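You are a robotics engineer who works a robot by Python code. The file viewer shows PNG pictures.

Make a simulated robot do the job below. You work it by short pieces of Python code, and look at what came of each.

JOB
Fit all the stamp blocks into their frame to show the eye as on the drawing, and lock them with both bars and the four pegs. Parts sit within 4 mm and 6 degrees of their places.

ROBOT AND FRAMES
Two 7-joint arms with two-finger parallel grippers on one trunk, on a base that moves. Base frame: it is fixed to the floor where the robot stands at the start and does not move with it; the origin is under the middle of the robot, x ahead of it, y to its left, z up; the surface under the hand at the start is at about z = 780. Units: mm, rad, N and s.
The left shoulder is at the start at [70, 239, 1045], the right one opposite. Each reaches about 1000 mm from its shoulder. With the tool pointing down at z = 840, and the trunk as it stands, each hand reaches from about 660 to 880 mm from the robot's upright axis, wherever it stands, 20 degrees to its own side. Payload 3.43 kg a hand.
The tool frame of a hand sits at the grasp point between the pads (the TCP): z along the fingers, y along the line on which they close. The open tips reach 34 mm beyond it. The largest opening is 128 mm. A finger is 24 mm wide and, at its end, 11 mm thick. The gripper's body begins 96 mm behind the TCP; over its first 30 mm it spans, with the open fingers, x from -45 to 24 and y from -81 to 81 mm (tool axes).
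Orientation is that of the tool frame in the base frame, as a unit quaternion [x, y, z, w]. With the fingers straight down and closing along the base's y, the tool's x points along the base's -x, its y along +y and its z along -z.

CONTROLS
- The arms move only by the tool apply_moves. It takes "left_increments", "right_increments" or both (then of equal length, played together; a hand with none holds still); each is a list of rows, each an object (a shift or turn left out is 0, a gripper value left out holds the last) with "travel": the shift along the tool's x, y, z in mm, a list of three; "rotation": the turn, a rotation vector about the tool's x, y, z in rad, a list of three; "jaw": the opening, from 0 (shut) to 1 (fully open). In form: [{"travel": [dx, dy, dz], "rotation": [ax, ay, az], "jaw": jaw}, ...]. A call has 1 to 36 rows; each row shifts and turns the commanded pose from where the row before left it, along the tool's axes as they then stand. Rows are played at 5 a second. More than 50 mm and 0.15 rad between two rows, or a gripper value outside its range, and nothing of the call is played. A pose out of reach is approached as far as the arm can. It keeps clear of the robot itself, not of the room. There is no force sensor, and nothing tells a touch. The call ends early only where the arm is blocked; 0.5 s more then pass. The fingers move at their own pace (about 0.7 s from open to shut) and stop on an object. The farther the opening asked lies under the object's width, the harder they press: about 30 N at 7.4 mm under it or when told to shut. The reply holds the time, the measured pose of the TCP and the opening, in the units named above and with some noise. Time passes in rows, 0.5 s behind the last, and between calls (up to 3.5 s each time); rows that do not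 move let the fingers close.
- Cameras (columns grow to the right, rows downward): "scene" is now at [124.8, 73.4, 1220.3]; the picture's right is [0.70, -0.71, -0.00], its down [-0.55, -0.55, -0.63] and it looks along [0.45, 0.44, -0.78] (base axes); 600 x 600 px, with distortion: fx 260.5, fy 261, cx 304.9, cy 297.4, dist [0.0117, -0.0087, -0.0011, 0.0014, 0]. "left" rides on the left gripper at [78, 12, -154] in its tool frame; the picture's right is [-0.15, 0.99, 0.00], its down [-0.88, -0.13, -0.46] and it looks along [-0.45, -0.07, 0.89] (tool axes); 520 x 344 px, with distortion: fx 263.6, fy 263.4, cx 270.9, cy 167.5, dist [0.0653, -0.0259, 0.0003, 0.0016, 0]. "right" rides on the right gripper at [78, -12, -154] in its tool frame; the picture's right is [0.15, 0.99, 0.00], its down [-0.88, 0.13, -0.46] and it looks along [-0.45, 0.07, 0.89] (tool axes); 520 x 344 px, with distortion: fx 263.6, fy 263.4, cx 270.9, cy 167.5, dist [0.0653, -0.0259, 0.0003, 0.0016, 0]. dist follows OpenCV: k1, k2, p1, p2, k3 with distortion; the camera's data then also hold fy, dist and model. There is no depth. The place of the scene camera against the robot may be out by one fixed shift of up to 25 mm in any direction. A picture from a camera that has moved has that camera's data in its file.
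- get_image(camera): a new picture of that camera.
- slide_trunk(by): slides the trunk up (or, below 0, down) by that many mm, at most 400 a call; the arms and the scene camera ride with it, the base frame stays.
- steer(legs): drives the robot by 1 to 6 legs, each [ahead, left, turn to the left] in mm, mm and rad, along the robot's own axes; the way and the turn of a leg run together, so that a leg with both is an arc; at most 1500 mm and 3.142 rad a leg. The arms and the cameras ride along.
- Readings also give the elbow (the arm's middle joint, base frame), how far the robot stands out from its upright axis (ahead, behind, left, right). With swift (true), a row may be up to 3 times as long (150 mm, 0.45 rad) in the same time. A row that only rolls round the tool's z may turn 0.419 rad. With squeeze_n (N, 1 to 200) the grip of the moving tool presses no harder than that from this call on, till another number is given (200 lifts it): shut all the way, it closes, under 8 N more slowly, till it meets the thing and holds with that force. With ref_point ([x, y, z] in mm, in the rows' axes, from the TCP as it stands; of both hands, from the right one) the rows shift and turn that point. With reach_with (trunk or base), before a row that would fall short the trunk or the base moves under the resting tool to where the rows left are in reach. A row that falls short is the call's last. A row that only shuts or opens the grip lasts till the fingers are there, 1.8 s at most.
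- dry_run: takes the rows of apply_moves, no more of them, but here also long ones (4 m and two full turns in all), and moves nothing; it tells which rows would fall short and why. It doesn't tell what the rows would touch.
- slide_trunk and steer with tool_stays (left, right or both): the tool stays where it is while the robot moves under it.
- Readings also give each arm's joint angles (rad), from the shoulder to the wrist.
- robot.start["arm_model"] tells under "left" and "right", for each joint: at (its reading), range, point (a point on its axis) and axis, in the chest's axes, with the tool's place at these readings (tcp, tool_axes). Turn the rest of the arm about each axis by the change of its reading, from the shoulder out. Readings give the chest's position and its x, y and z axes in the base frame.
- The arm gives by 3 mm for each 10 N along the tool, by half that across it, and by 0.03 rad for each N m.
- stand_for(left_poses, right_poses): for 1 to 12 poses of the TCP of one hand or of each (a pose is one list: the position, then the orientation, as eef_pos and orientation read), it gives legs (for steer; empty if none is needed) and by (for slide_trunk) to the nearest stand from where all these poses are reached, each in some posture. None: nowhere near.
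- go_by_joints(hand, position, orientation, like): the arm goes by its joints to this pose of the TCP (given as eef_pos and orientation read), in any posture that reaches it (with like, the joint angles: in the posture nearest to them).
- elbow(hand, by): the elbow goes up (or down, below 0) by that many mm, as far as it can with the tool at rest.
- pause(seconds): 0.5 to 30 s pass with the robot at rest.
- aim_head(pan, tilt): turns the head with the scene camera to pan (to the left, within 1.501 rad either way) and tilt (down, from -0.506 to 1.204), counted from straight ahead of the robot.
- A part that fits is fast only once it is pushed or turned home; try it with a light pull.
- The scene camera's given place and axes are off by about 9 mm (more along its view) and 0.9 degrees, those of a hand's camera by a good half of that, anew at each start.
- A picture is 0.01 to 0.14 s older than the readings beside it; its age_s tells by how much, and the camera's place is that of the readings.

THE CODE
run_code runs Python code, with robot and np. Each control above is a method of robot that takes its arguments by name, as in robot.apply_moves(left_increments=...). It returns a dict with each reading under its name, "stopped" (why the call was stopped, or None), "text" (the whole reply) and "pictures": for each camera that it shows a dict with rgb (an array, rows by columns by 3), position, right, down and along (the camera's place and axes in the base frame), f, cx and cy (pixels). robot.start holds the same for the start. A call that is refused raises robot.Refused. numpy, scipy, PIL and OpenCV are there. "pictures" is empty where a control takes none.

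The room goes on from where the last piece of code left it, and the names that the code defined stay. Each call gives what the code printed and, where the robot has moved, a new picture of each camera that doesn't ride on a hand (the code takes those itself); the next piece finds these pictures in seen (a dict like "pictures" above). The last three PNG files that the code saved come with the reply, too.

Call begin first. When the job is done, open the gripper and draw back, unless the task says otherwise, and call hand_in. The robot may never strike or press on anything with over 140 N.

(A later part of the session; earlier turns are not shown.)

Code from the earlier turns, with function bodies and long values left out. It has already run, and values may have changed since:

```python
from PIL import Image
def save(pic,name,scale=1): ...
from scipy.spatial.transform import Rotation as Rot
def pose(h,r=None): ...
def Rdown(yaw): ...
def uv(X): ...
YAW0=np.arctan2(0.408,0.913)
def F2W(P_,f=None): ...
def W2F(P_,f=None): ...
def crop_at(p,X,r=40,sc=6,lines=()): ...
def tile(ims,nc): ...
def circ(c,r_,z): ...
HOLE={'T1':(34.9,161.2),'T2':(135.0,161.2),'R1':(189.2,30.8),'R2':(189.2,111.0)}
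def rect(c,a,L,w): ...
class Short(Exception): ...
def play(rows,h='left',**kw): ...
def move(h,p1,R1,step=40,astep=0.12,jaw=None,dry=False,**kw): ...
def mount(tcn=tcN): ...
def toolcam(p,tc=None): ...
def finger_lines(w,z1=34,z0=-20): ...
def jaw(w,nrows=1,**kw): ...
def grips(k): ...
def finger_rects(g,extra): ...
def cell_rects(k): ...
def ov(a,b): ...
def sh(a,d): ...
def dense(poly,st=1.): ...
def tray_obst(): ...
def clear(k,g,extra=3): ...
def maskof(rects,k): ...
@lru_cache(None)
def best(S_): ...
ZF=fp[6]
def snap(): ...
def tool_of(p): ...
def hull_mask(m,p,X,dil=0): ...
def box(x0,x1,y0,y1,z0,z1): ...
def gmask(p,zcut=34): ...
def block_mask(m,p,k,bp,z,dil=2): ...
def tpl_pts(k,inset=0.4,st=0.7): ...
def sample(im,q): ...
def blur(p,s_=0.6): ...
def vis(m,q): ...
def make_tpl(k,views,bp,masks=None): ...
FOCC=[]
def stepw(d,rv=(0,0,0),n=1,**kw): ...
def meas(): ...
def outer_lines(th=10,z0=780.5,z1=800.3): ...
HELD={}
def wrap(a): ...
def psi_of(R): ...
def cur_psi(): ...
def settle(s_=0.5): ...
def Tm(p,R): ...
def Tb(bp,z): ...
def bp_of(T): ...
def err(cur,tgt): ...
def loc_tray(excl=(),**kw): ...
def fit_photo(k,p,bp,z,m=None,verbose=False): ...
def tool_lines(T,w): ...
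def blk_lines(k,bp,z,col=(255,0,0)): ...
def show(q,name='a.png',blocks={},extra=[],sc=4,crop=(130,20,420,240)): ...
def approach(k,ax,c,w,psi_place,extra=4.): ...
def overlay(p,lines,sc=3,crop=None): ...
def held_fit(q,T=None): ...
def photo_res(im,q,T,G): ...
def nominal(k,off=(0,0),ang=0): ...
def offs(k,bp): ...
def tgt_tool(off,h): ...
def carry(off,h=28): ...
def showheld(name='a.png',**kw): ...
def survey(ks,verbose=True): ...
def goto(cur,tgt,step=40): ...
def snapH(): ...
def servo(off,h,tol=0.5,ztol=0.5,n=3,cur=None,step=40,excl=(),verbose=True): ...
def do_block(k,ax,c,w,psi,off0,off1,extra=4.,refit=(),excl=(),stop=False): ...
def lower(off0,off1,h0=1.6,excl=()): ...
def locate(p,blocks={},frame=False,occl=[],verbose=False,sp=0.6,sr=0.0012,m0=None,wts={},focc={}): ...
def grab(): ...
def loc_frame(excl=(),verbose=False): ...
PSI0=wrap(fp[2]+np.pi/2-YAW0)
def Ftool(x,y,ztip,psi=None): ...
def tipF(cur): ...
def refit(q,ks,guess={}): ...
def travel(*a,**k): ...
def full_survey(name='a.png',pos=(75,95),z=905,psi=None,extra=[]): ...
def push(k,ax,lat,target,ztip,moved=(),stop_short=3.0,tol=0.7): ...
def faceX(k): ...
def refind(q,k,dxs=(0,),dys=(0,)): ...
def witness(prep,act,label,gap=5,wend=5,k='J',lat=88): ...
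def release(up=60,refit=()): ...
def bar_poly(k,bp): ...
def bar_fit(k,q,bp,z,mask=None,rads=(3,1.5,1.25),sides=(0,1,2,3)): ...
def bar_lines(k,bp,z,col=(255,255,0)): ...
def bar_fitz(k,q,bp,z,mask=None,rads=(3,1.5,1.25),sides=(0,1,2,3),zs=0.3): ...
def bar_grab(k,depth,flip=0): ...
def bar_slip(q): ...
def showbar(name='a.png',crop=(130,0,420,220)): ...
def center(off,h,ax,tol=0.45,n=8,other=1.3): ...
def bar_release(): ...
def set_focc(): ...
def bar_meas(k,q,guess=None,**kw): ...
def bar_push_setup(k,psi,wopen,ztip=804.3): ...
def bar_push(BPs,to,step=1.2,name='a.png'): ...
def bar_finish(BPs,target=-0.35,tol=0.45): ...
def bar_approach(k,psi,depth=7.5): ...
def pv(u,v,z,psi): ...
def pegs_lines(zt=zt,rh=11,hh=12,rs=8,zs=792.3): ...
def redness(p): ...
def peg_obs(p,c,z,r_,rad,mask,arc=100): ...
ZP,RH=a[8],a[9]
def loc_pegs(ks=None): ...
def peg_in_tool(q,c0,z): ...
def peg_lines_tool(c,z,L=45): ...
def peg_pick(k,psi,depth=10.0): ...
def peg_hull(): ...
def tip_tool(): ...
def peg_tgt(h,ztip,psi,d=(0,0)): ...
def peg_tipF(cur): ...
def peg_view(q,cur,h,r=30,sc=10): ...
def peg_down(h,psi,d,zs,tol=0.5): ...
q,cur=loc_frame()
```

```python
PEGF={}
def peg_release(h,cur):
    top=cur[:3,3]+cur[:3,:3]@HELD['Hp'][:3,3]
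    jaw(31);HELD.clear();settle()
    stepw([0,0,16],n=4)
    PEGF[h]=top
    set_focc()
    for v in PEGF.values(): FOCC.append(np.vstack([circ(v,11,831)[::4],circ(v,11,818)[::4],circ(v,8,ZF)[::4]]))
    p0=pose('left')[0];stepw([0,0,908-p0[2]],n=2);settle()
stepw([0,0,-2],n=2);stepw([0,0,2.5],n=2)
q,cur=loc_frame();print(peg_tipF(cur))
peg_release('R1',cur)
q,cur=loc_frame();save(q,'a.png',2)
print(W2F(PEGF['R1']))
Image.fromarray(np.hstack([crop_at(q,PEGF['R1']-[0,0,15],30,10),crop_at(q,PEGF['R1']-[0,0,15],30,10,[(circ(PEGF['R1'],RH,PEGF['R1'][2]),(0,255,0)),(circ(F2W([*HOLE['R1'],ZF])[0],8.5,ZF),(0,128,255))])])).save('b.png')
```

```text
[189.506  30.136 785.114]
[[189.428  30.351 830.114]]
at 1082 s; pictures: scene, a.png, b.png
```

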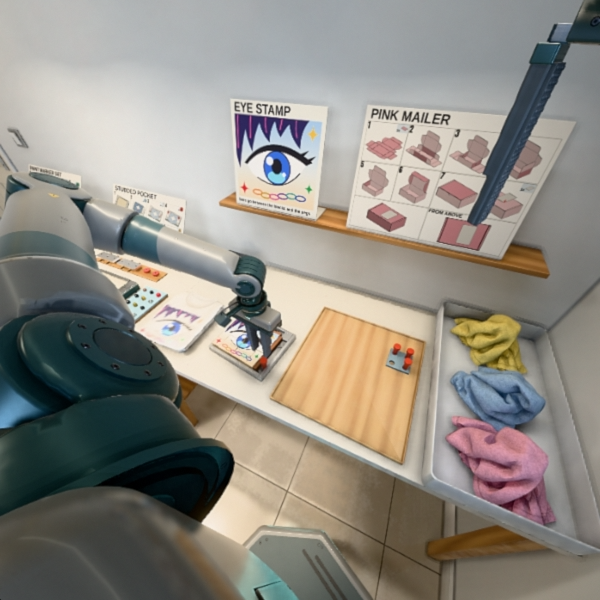

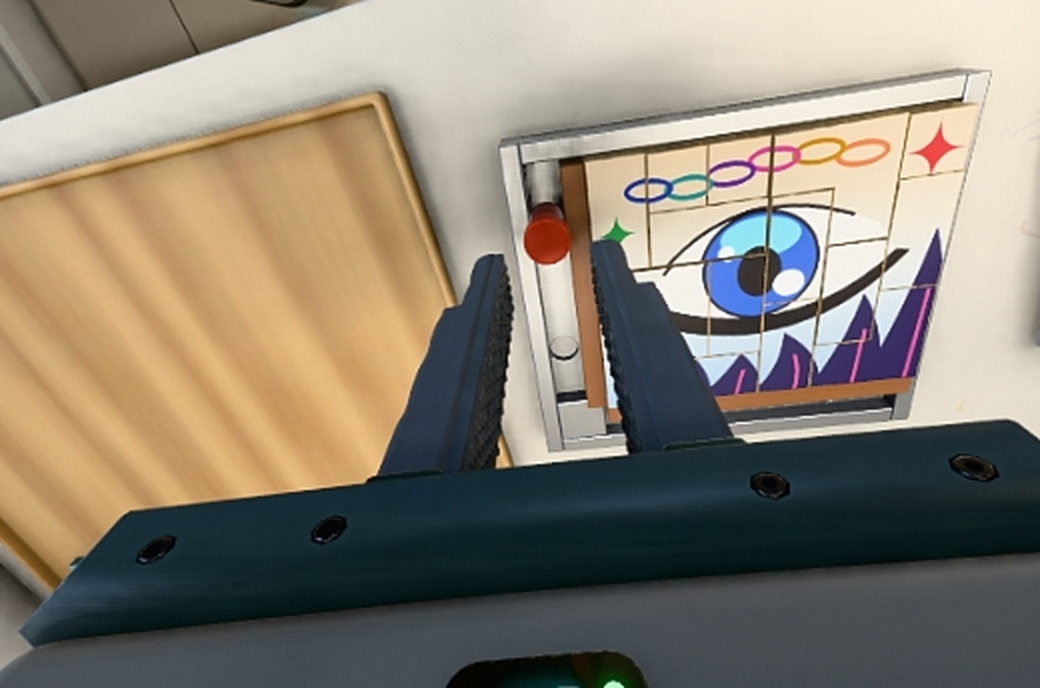

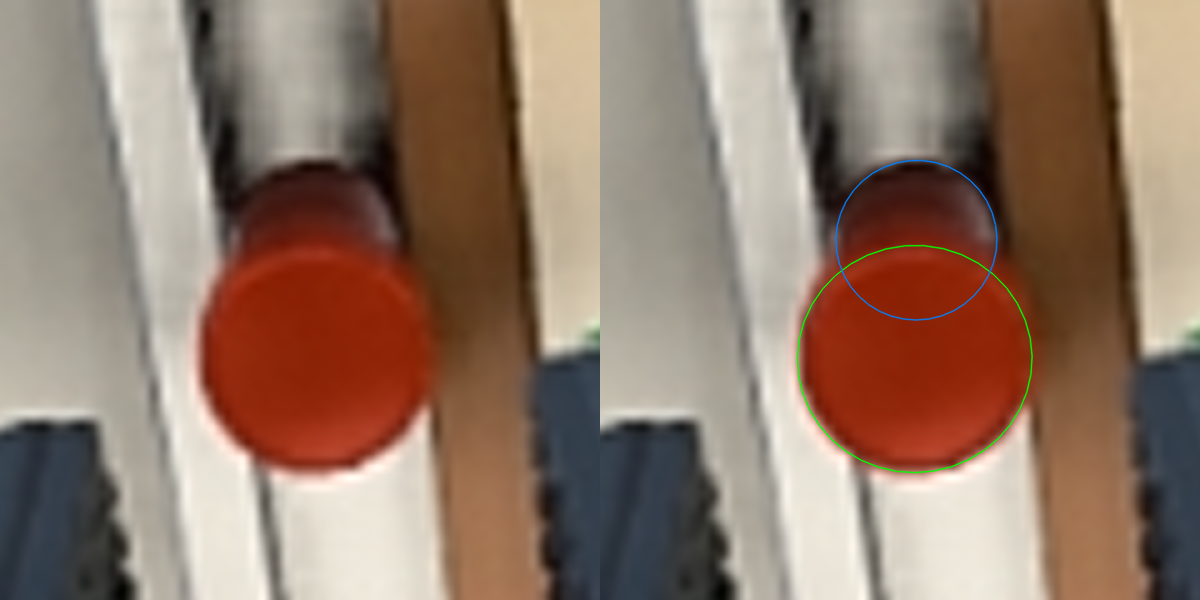

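```python
q=peg_pick('nr',-0.82)
HELD['hull']=peg_hull();print(HELD['Hp'],uv(pose('left')[0]))
H=HELD['Hp'];qt=toolcam(q);X=(H@[0,0,-20,1])[:3]
save(q,'a.png',2)
Image.fromarray(np.hstack([crop_at(qt,X,30,10),crop_at(qt,X,30,10,peg_lines_tool(H[:2,3],H[2,3]))])).save('b.png')
```

```text
hov [-0.013  0.342 -1.08 ] [('nr', 50), ('fl', 50)] 30.4
  err(tool) [-1.026 -0.921  0.93 ] [-1.878  1.656 -0.012] [('nr', 41), ('fl', 50)]
  err(tool) [ 0.699 -0.554 -0.994] [-2.295  2.406  0.159] [('nr', 41), ('fl', 50)]
  err(tool) [-0.687 -0.121  0.236] [-0.66   2.628  0.51 ] [('nr', 43), ('fl', 50)]
width 20.6 expected [-0.635 -0.16  24.236] seen [ 0.222 -0.015] 29
after lift (array([0.313, 0.072]), 29) 20.6
[[-0.921  0.39  -0.002  0.222]
 [ 0.39   0.921  0.002 -0.015]
 [ 0.003  0.001 -1.    24.236]
 [ 0.     0.     0.     1.   ]] [[ 613.686 -120.133  912.4  ]]
at 1097 s; pictures: scene, a.png, b.png
```

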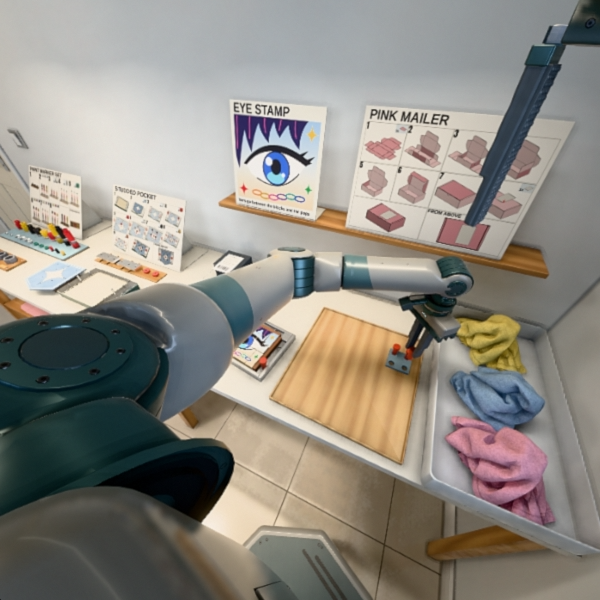

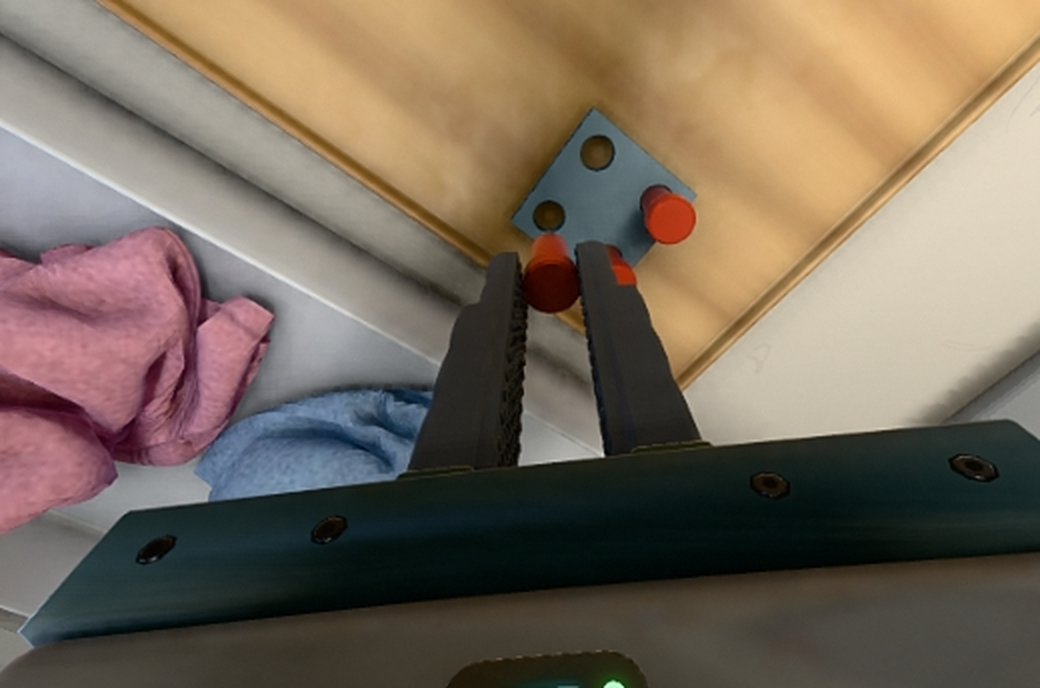

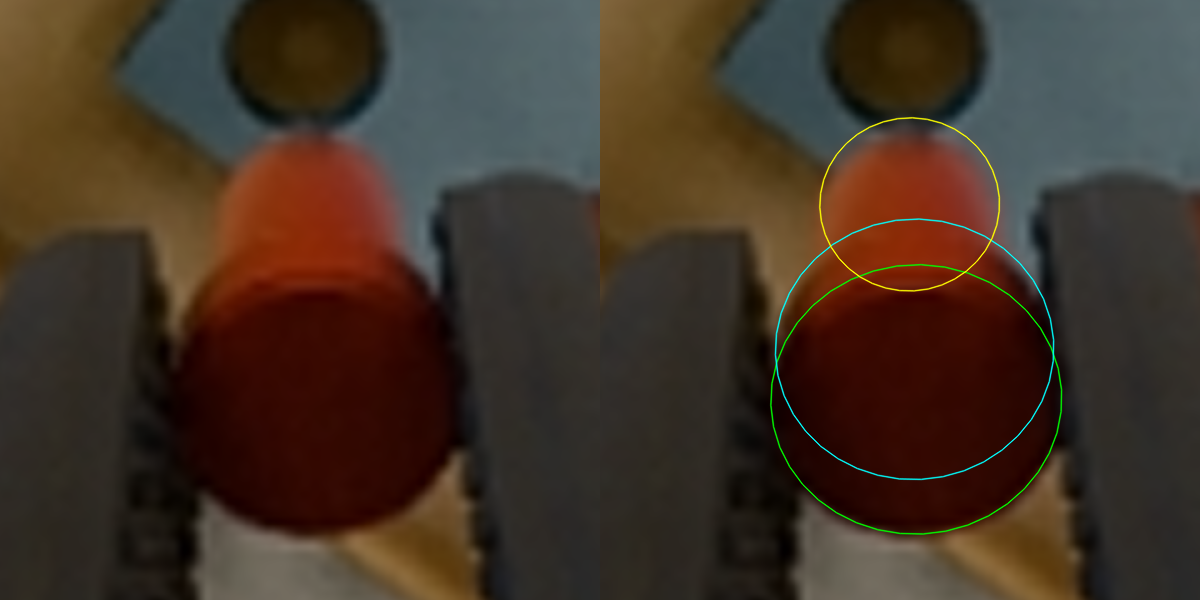

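```python
tg=peg_tgt('R2',842,PSI0);print(uv(tg[:3,3]))
travel(tg[:3,3],PSI0)
q,cur=peg_down('R2',PSI0,(-0.1,-0.4),[820,814])
e_=peg_tipF(cur)[:2]-HOLE['R2'];print(e_)
ims=[peg_view(q,cur,'R2',30,8)]
if abs(e_[0])<1.2:
    q,cur=peg_down('R2',PSI0,(-0.1,-0.4),[805,796,791.5]);ims.append(peg_view(q,cur,'R2',30,8))
Image.fromarray(tile(ims,1)).save('b.png')
```

```text
[[518.151 262.82  911.236]]
  z 820 [-0.357  0.461  0.702] 61 20.6 (array([ 0.399, -0.026]), 29)
  z 814 [ 0.071  0.198 -0.354] 59 20.6 (array([0.405, 0.011]), 29)
[-0.029 -0.202]
  z 805 [-0.38  -0.846  0.272] 48 20.6 (array([0.363, 0.066]), 29)
  z 796 [ 1.07  -0.691  0.162] 41 20.6 (array([0.291, 0.167]), 29)
  z 791.5 [-0.602  0.255 -0.218] 34 20.6 (array([0.302, 0.144]), 29)
at 1109 s; pictures: scene, b.png
```

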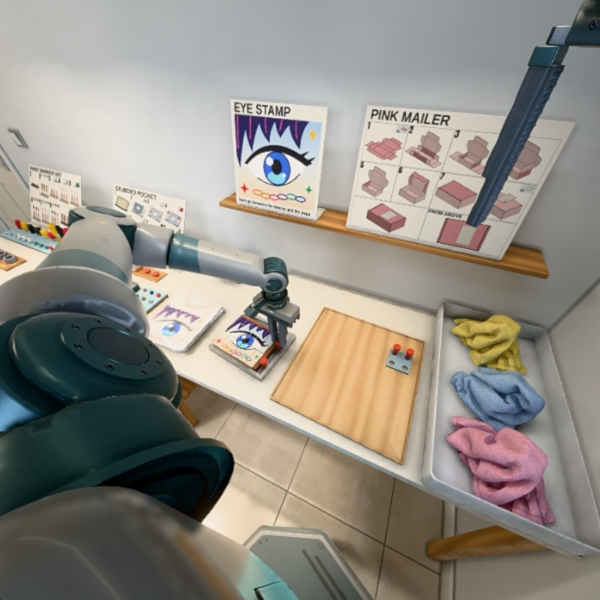

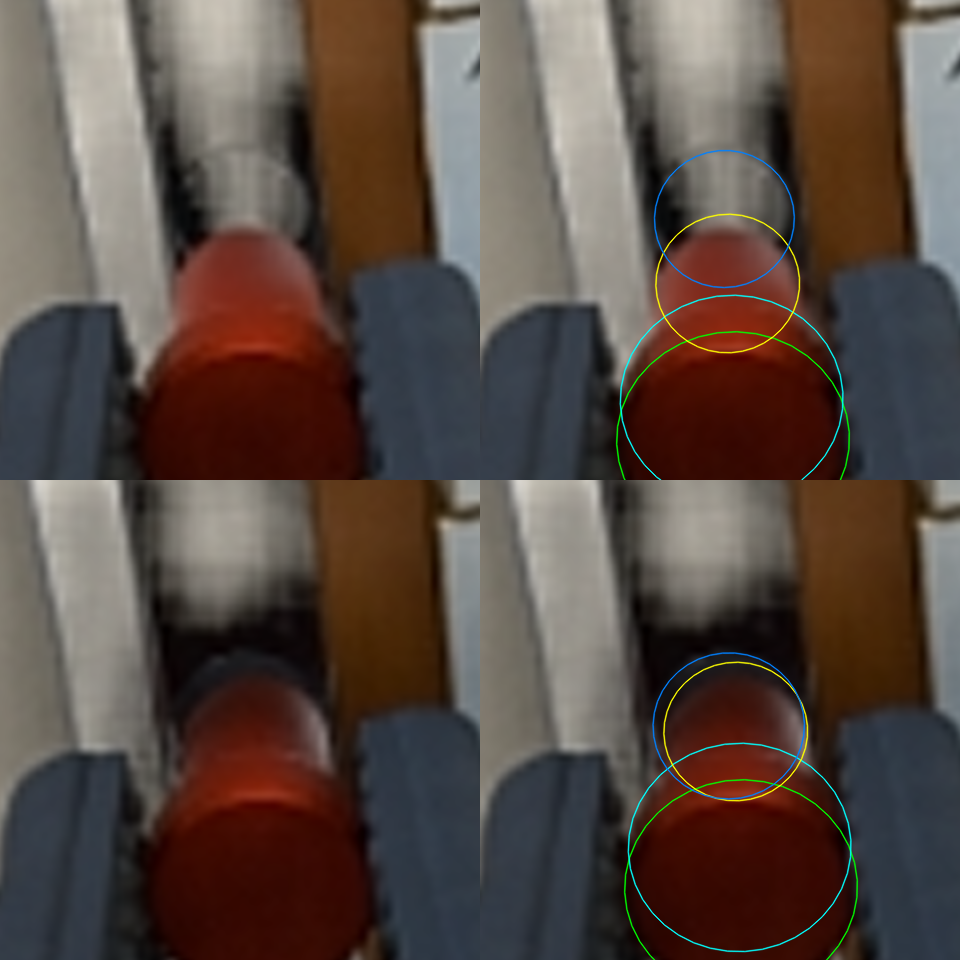

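```python
def peg_state(tag=''):
    q,cur=loc_frame();print(' ',tag,peg_tipF(cur),'raw z',round(peg_tipF(Tm(*pose('left')))[2],2),q['jaw'],peg_in_tool(q,HELD['Hp'][:2,3],HELD['Hp'][2,3]),Rot.from_matrix(cur[:3,:3]@Rdown(YAW0+HELD['ppsi']).T).as_rotvec()*1e3)
    return q,cur
def peg_in(h,psi,d,cur):
    HELD['ppsi']=psi
    for z in (788.5,786,784):
        goto(cur,peg_tgt(h,z,psi,d),step=1.5)
        q,cur=peg_state(z)
        if peg_tipF(cur)[2]>z+1.9: break
    return q,cur
q,cur=peg_in('R2',PSI0,(-0.2,-0.4),cur)
if peg_tipF(cur)[2]<786:
    stepw([0,0,-3],n=3);q,cur=peg_state('press')
    stepw([0,0,6],n=4);q,cur=peg_state('pull')
    stepw([0,0,-4.5],n=4);q,cur=peg_state('press')
Image.fromarray(peg_view(q,cur,'R2')).save('b.png')
```

```text
788.5 [189.009 110.451 788.47 ] raw z 788.86 20.6 (array([0.301, 0.143]), 29) [1.975 3.027 2.921]
  786 [188.798 110.441 785.626] raw z 785.97 20.6 (array([0.275, 0.142]), 30) [0.778 5.474 3.665]
  784 [189.325 109.833 785.114] raw z 786.37 20.6 (array([0.404, 0.186]), 28) [-0.403  3.493  3.608]
  press [189.332 109.844 785.131] raw z 786.37 20.6 (array([0.39, 0.17]), 28) [-0.228  3.68   3.645]
  pull [189.324 109.835 785.14 ] raw z 786.37 20.6 (array([0.376, 0.154]), 24) [-0.882  3.647  3.701]
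  press [189.315 109.839 785.116] raw z 786.37 20.6 (array([0.339, 0.137]), 29) [-0.491  3.999  3.675]
at 1117 s; pictures: scene, b.png
```

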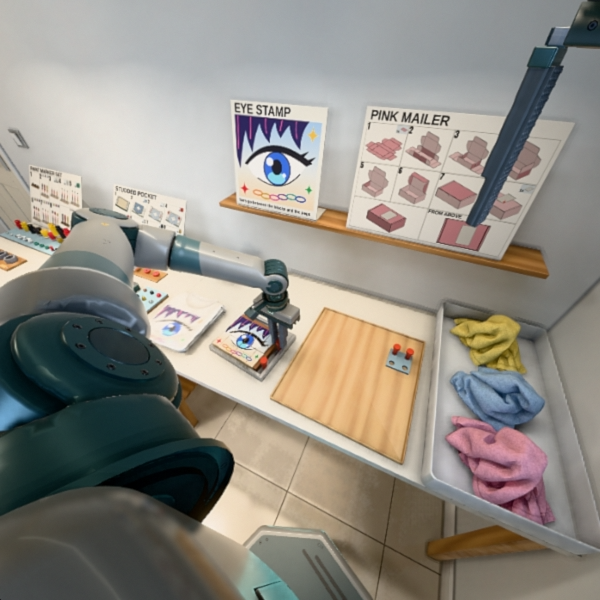

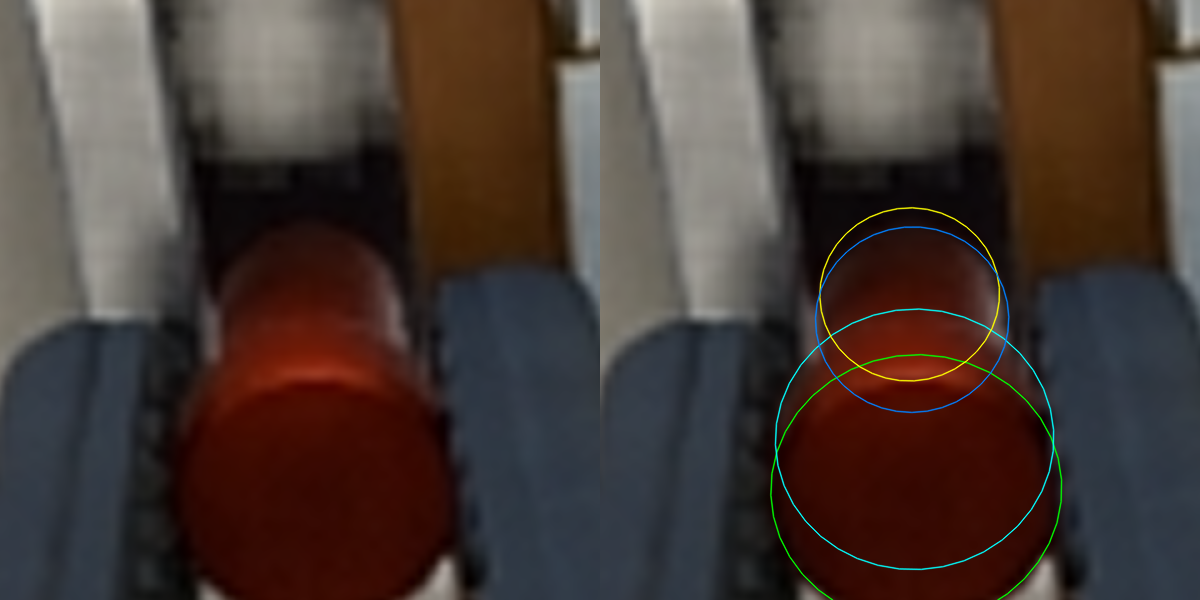

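```python
stepw([0,0,2],n=2);q,cur=peg_state('rest')
peg_release('R2',cur)
q,cur=loc_frame();save(q,'a.png',2);print(W2F(PEGF['R2']))
q=peg_pick('fl',-0.82)
HELD['hull']=peg_hull();print(HELD['Hp'],uv(pose('left')[0]))
H=HELD['Hp'];qt=toolcam(q);X=(H@[0,0,-20,1])[:3]
Image.fromarray(np.hstack([crop_at(qt,X,30,10),crop_at(qt,X,30,10,peg_lines_tool(H[:2,3],H[2,3]))])).save('b.png')
```

```text
rest [189.316 109.833 785.124] raw z 786.37 20.6 (array([0.353, 0.118]), 29) [-0.587  4.197  3.665]
[[189.271 110.118 830.123]]
  hov [-0.771  0.101  2.225] [('fl', 47)] 29.6
  err(tool) [0.21  0.431 1.149] [ 0.268 -0.495  3.591] [('fl', 43)]
width 20.3 expected [ 0.201  0.442 25.149] seen [ 0.877 -0.223] 28
after lift (array([ 0.966, -0.158]), 28) 20.3
[[-0.92   0.392  0.     0.877]
 [ 0.392  0.92  -0.    -0.223]
 [-0.    -0.    -1.    25.149]
 [ 0.     0.     0.     1.   ]] [[655.833 -80.478 915.4  ]]
at 1137 s; pictures: scene, a.png, b.png
```

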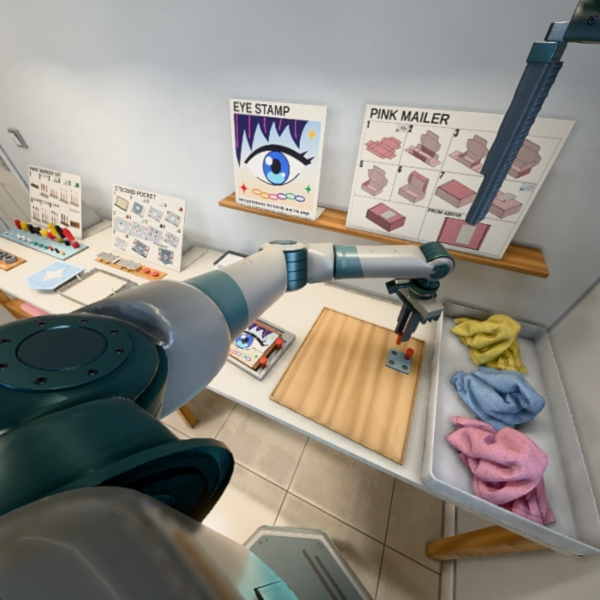

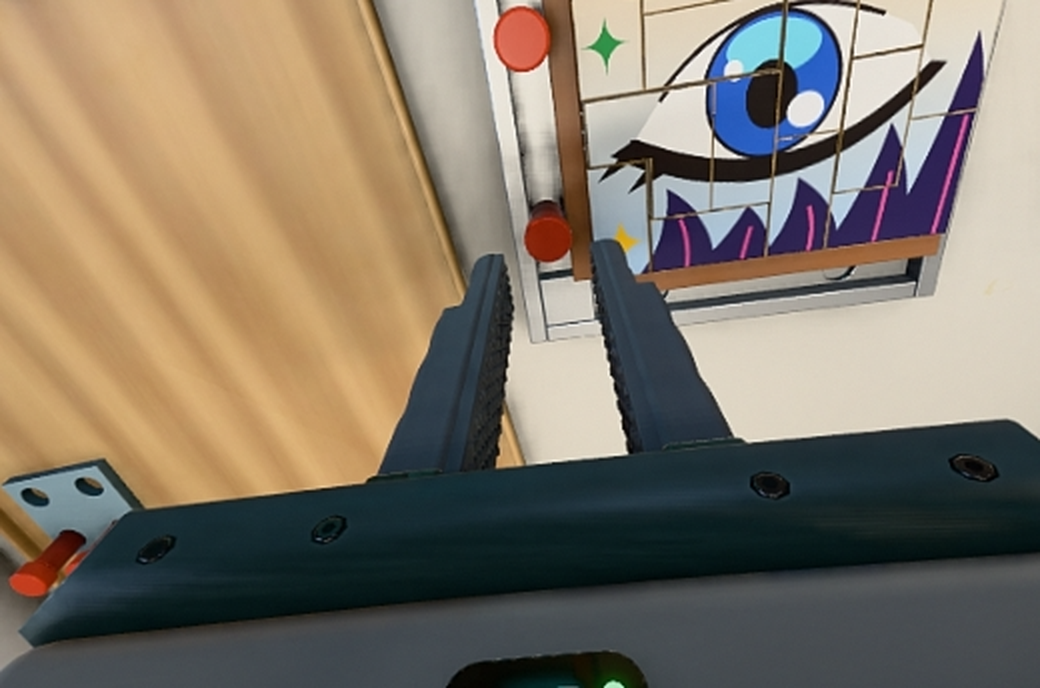

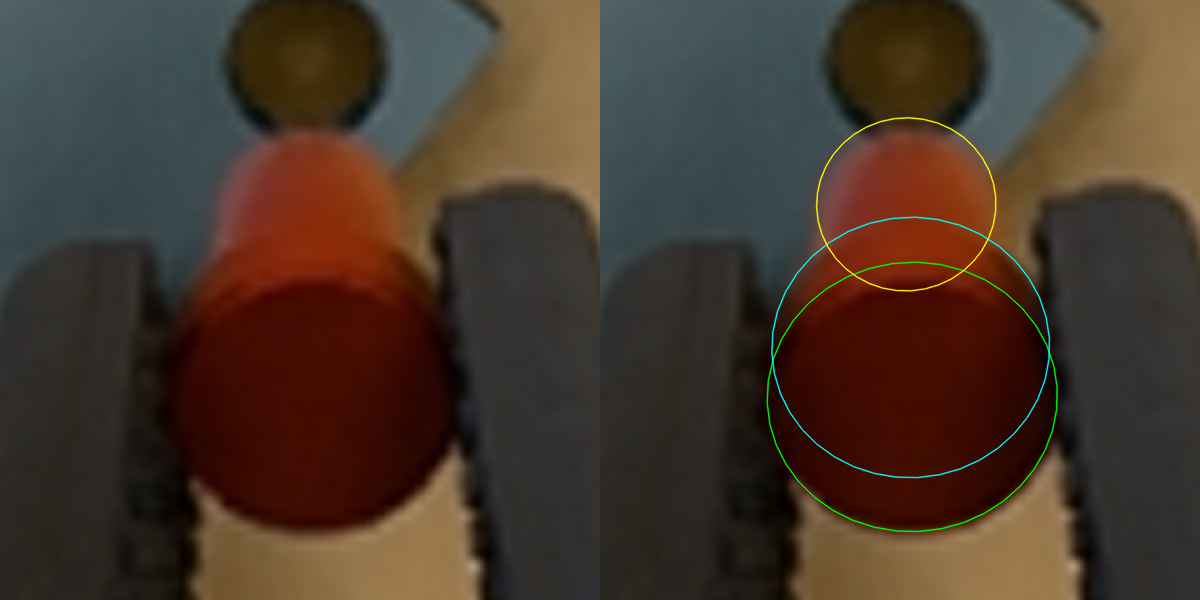

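```python
PSIT=PSI0-np.pi/2
tg=peg_tgt('T2',845,PSIT);print(uv(tg[:3,3]))
travel(tg[:3,3],PSIT)
dT=(-0.6,0)
q,cur=peg_down('T2',PSIT,dT,[820,814])
e_=peg_tipF(cur)[:2]-HOLE['T2'];print(e_)
save(q,'a.png',2);Image.fromarray(peg_view(q,cur,'T2')).save('b.png')
```

```text
[[574.741 309.097 915.149]]
  z 820 [-0.114 -0.593  0.493] 20 20.3 (array([ 0.884, -0.142]), 28)
  z 814 [-0.287  0.448 -0.025] 17 20.3 (array([ 0.855, -0.157]), 28)
[-0.887  0.448]
at 1144 s; pictures: scene, a.png, b.png
```

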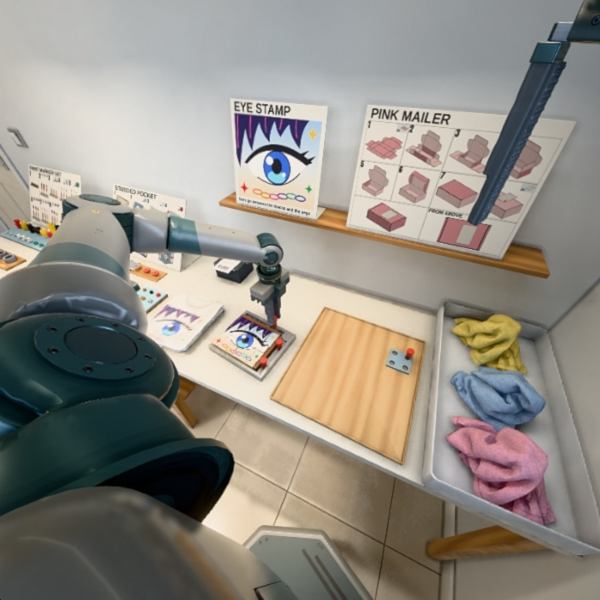

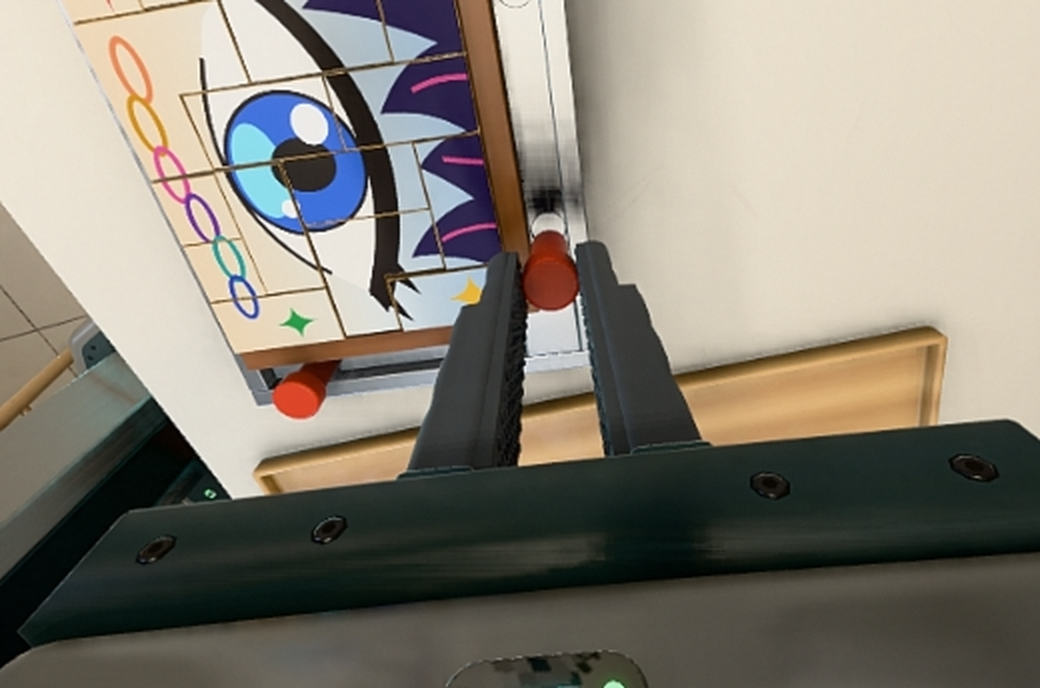

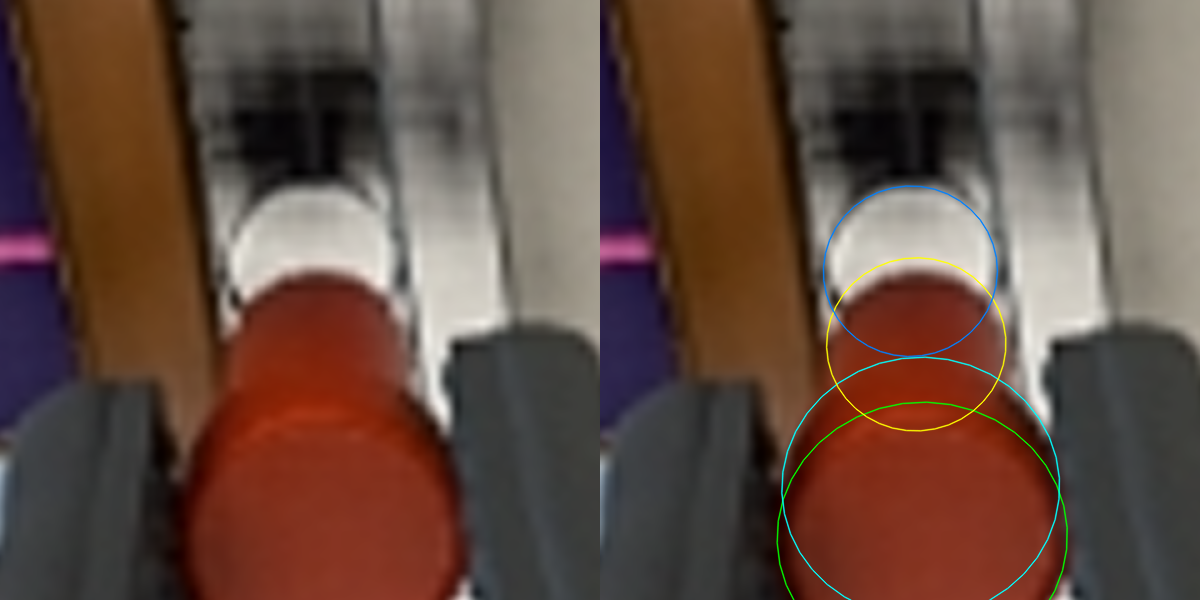

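```python
dT=(-0.7,0.1)
q,cur=peg_down('T2',PSIT,dT,[805,796,791.5]);ims=[peg_view(q,cur,'T2',30,8)]
q,cur=peg_in('T2',PSIT,dT,cur)
if peg_tipF(cur)[2]<786:
    stepw([0,0,-3],n=3);q,cur=peg_state('press')
    stepw([0,0,6],n=4);q,cur=peg_state('pull')
    stepw([0,0,-4.5],n=4);q,cur=peg_state('press')
ims.append(peg_view(q,cur,'T2',30,8))
Image.fromarray(tile(ims,1)).save('b.png')
```

```text
z 805 [-0.96  -0.489  0.718] 12 20.3 (array([ 0.556, -0.081]), 28)
  z 796 [ 1.102  0.417 -0.415] 12 20.3 (array([0.537, 0.24 ]), 28)
  z 791.5 [0.399 0.506 0.357] 16 20.3 (array([-0.351,  1.241]), 27)
  788.5 [133.74  160.377 788.532] raw z 788.85 20.3 (array([ 0.779, -0.088]), 27) [ 0.042 -1.166 -4.721]
  786 [135.133 161.823 785.344] raw z 784.85 20.3 (array([ 0.778, -0.111]), 28) [-1.074 -1.63  -3.102]
  784 [134.749 160.975 784.218] raw z 784.95 20.3 (array([ 0.805, -0.192]), 28) [ 0.554 -1.296 -3.725]
  press [134.655 161.746 784.213] raw z 784.45 20.3 (array([ 0.797, -0.144]), 28) [ 0.329 -0.04  -3.491]
  pull [134.665 161.749 784.228] raw z 784.45 20.3 (array([ 0.792, -0.122]), 28) [-0.612 -0.398 -3.592]
  press [134.764 161.589 784.191] raw z 784.45 20.3 (array([ 0.809, -0.081]), 28) [-0.87  -4.584  3.961]
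at 1157 s; pictures: scene, b.png
```

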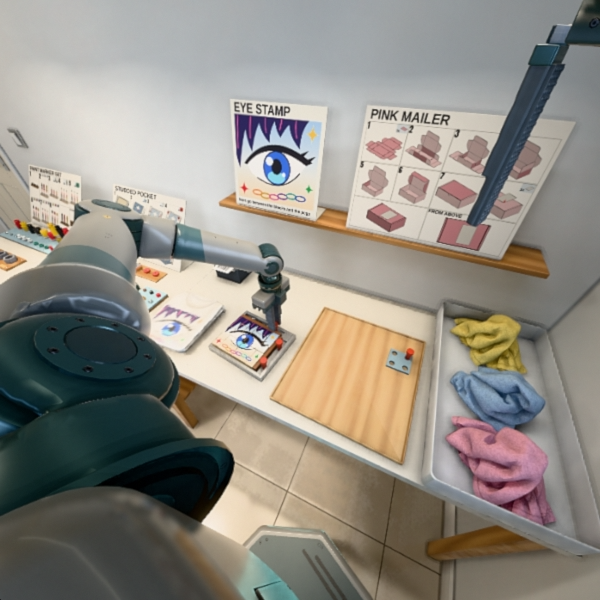

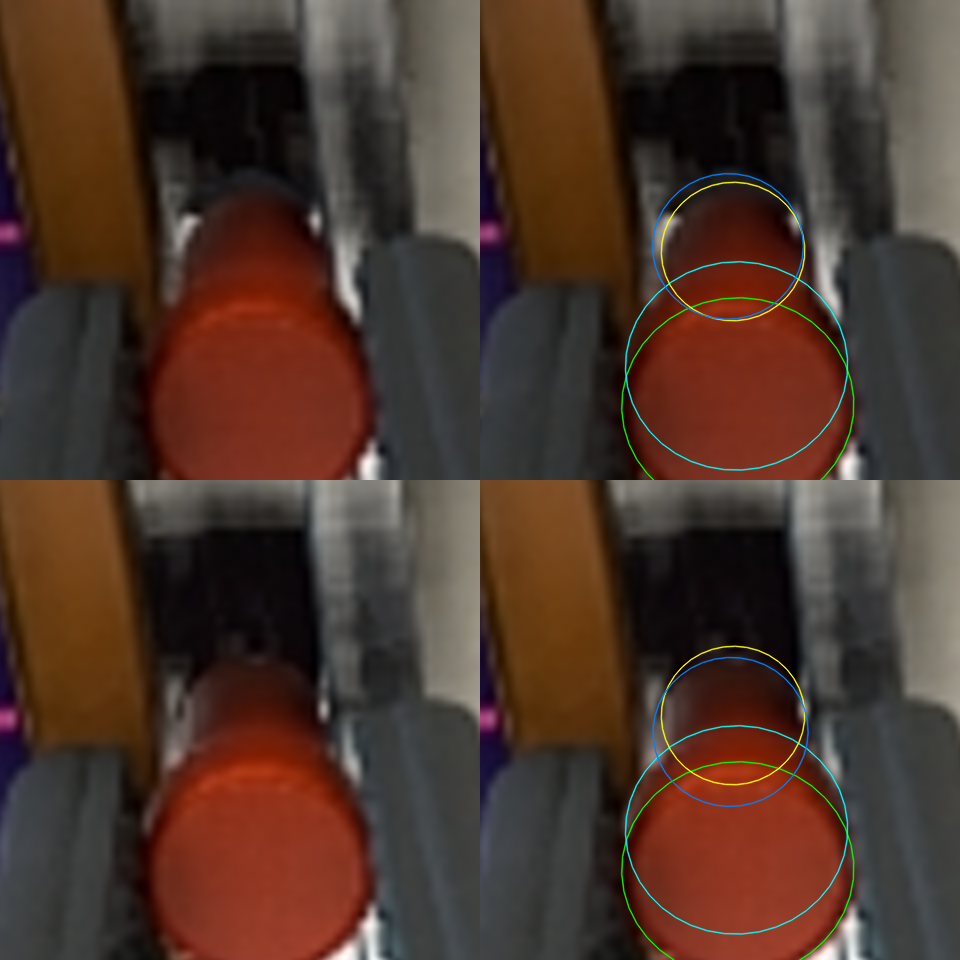

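```python
stepw([0,0,1.5],n=2);q,cur=peg_state('rest')
peg_release('T2',cur)
q,cur=loc_frame();save(q,'a.png',2);print(W2F(PEGF['T2']))
q=peg_pick('fr',-0.82)
HELD['hull']=peg_hull();print(HELD['Hp'],uv(pose('left')[0]))
H=HELD['Hp'];qt=toolcam(q);X=(H@[0,0,-20,1])[:3]
Image.fromarray(np.hstack([crop_at(qt,X,30,10),crop_at(qt,X,30,10,peg_lines_tool(H[:2,3],H[2,3]))])).save('b.png')
```

```text
rest [134.759 161.598 784.183] raw z 784.45 20.3 (array([ 0.804, -0.07 ]), 27) [-0.647 -4.833  4.04 ]
[[134.654 161.377 829.182]]
  hov [-0.024 -2.184 -0.386] [('fr', 43)] 30.5
  err(tool) [ 0.162 -0.103  0.986] [-0.635 -1.57  -0.403] [('fr', 45)]
width 20.3 expected [ 0.121 -0.103 24.986] seen [ 0.761 -0.103] 28
after lift (array([ 0.813, -0.047]), 27) 20.3
[[-0.921  0.389  0.002  0.761]
 [ 0.389  0.921 -0.    -0.103]
 [-0.002  0.001 -1.    24.986]
 [ 0.     0.     0.     1.   ]] [[ 656.508 -122.84   913.7  ]]
at 1175 s; pictures: scene, a.png, b.png
```

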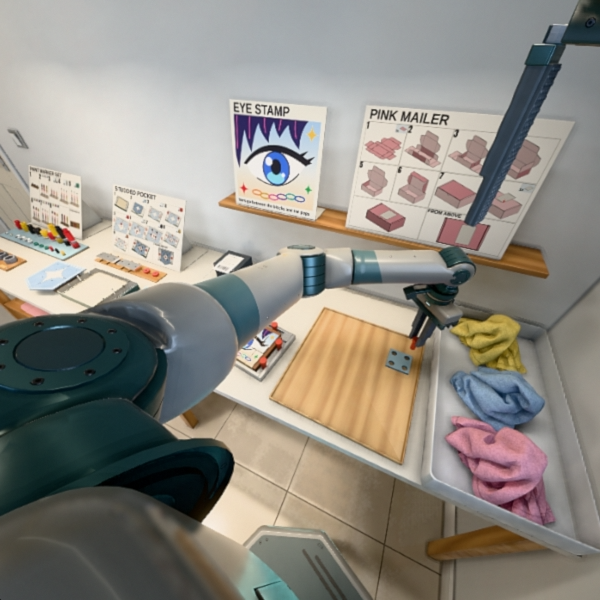

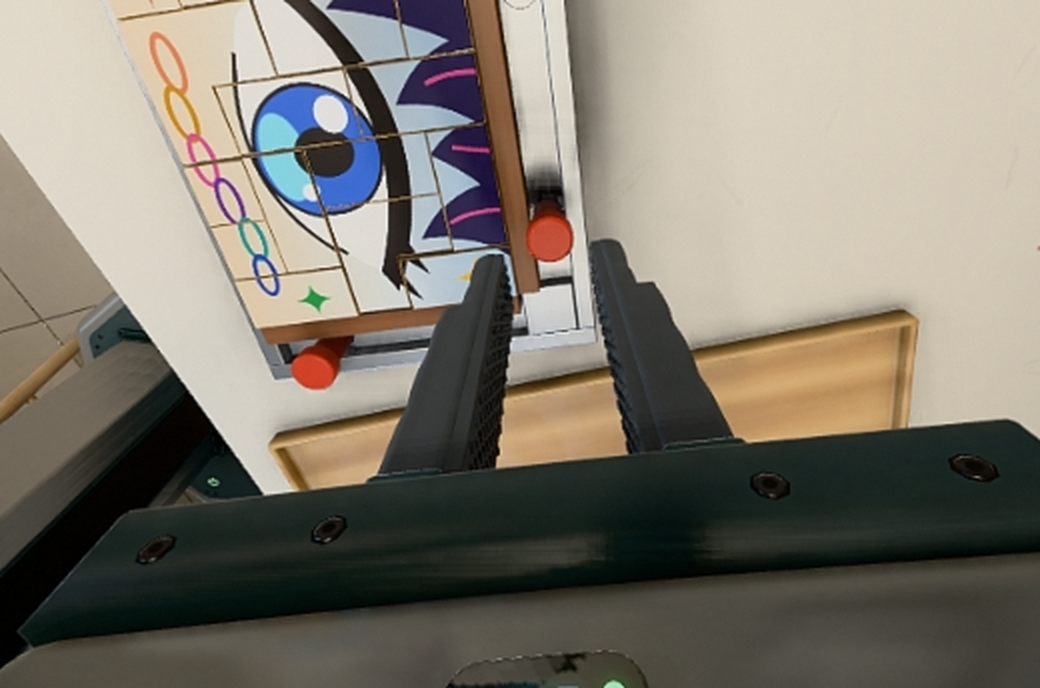

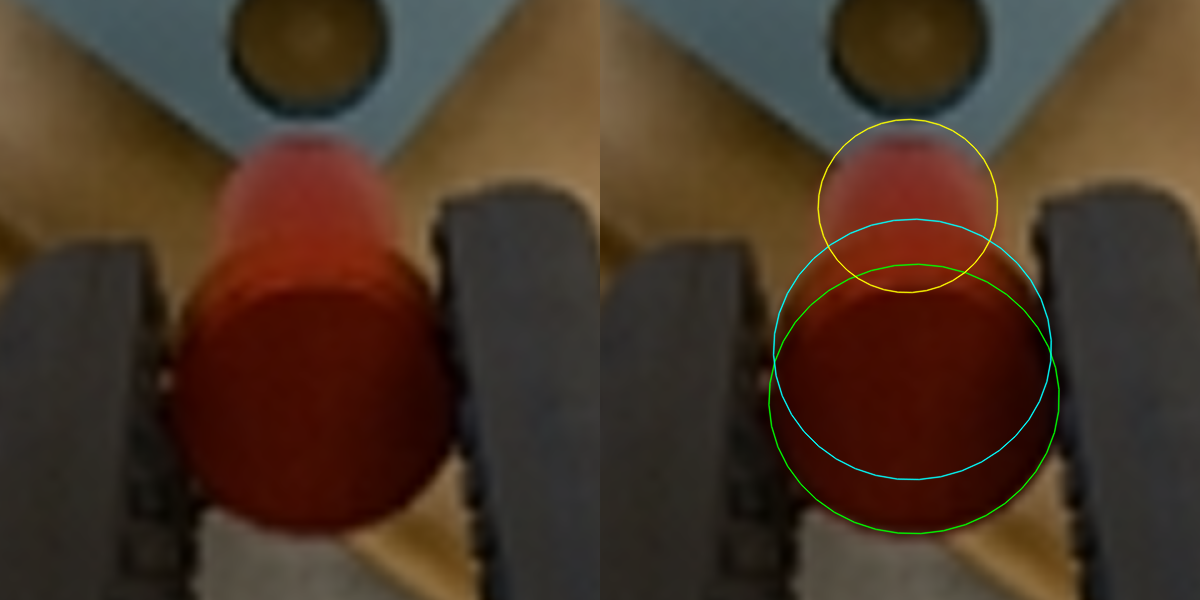

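```python
stepw([0,0,8],n=1)
tg=peg_tgt('T1',852,PSIT);print(uv(tg[:3,3]))
travel(tg[:3,3],PSIT)
dT=(-0.5,0.2)
q,cur=peg_down('T1',PSIT,dT,[822,814])
e_=peg_tipF(cur)[:2]-HOLE['T1'];print(e_)
save(q,'a.png',2);Image.fromarray(peg_view(q,cur,'T1')).save('b.png')
```

```text
[[587.696 408.533 921.986]]
  z 822 [-1.071  1.306 -1.011] 0 20.3 (array([ 0.688, -0.023]), 28)
  z 814 [-1.015 -0.412  0.857] 0 20.3 (array([ 0.673, -0.068]), 28)
[-1.515 -0.212]
at 1185 s; pictures: scene, a.png, b.png
```

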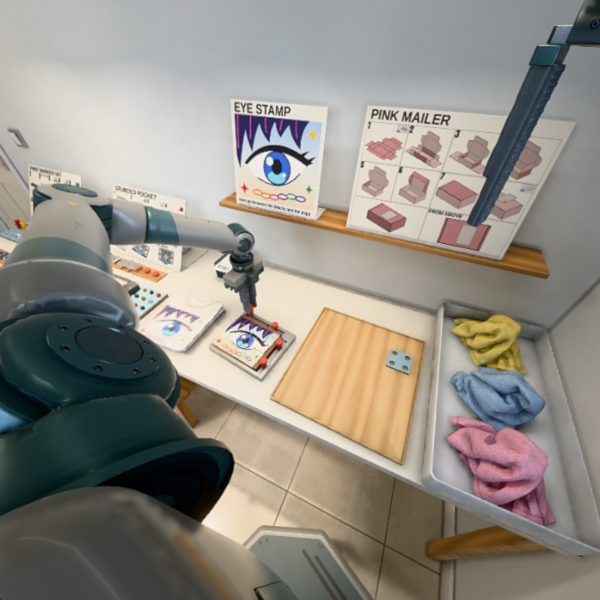

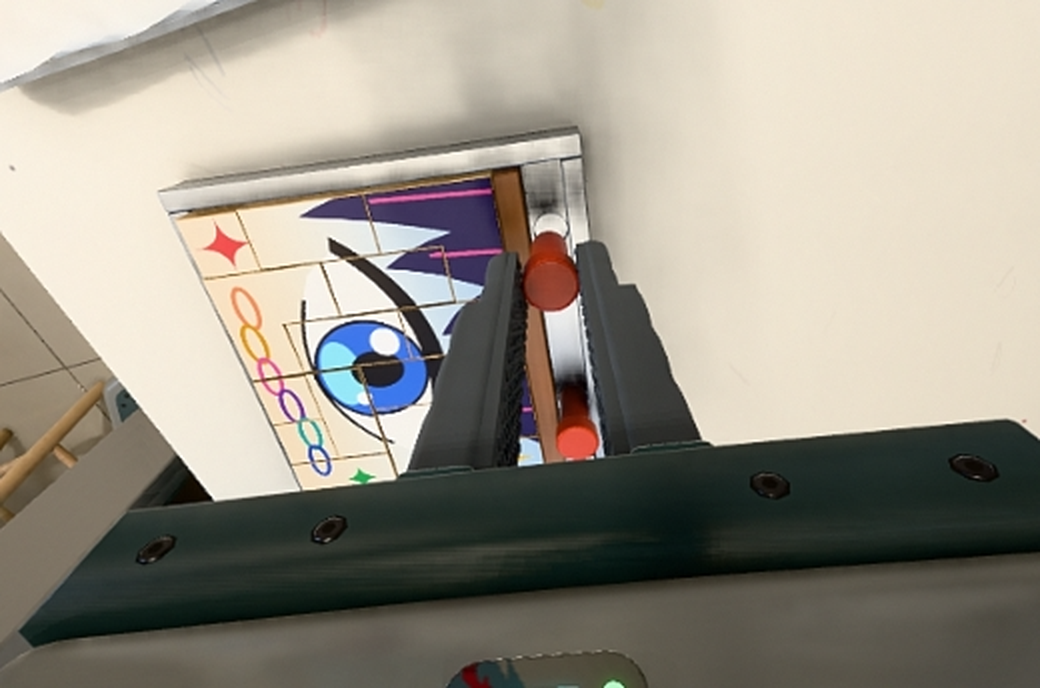

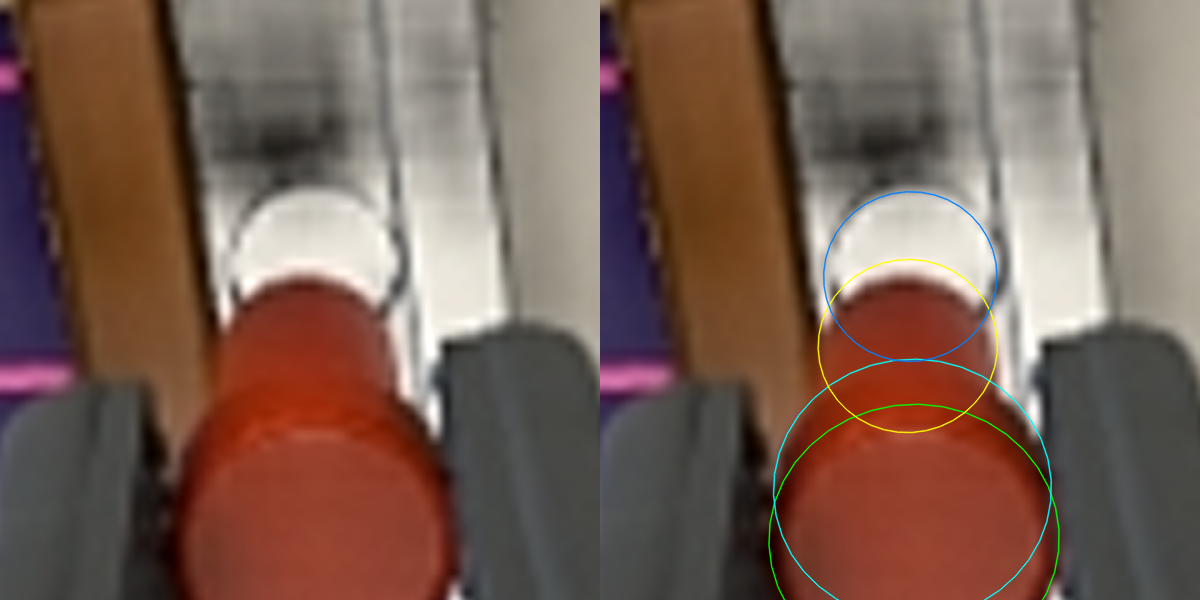

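```python
dT=(-0.8,0.6)
q,cur=peg_down('T1',PSIT,dT,[805,796,791.5]);ims=[peg_view(q,cur,'T1',30,8)]
q,cur=peg_in('T1',PSIT,dT,cur)
if peg_tipF(cur)[2]<786:
    stepw([0,0,-3.5],n=3);q,cur=peg_state('press')
    stepw([0,0,6],n=4);q,cur=peg_state('pull')
    stepw([0,0,-4.5],n=4);q,cur=peg_state('press')
ims.append(peg_view(q,cur,'T1',30,8))
Image.fromarray(tile(ims,1)).save('b.png')
```

```text
z 805 [ 0.374 -0.386 -0.288] 0 20.3 (array([ 0.692, -0.057]), 28)
  z 796 [-0.292  0.242 -0.474] 0 20.3 (array([0.719, 0.037]), 28)
  z 791.5 [ 0.185 -0.38  -0.979] 0 20.3 (array([ 0.72 , -0.017]), 28)
  788.5 [ 33.901 160.58  789.504] raw z 787.92 20.3 (array([ 0.711, -0.033]), 28) [ 0.727  2.662 -1.731]
  786 [ 33.618 162.505 786.187] raw z 784.72 20.3 (array([ 0.718, -0.002]), 28) [ 0.157  4.061 -0.36 ]
  784 [ 34.759 161.412 784.184] raw z 783.72 20.3 (array([0.727, 0.025]), 28) [ 1.085  2.518 -2.371]
  press [ 34.256 161.644 784.175] raw z 783.82 20.3 (array([ 0.707, -0.006]), 28) [ 3.165  0.22  -1.48 ]
  pull [ 34.111 162.015 784.719] raw z 785.52 20.3 (array([0.711, 0.014]), 28) [ 3.071  2.511 -2.972]
  press [ 34.108 162.012 784.717] raw z 785.52 20.3 (array([ 0.703, -0.002]), 28) [ 2.961  2.937 -2.763]
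at 1197 s; pictures: scene, b.png
```

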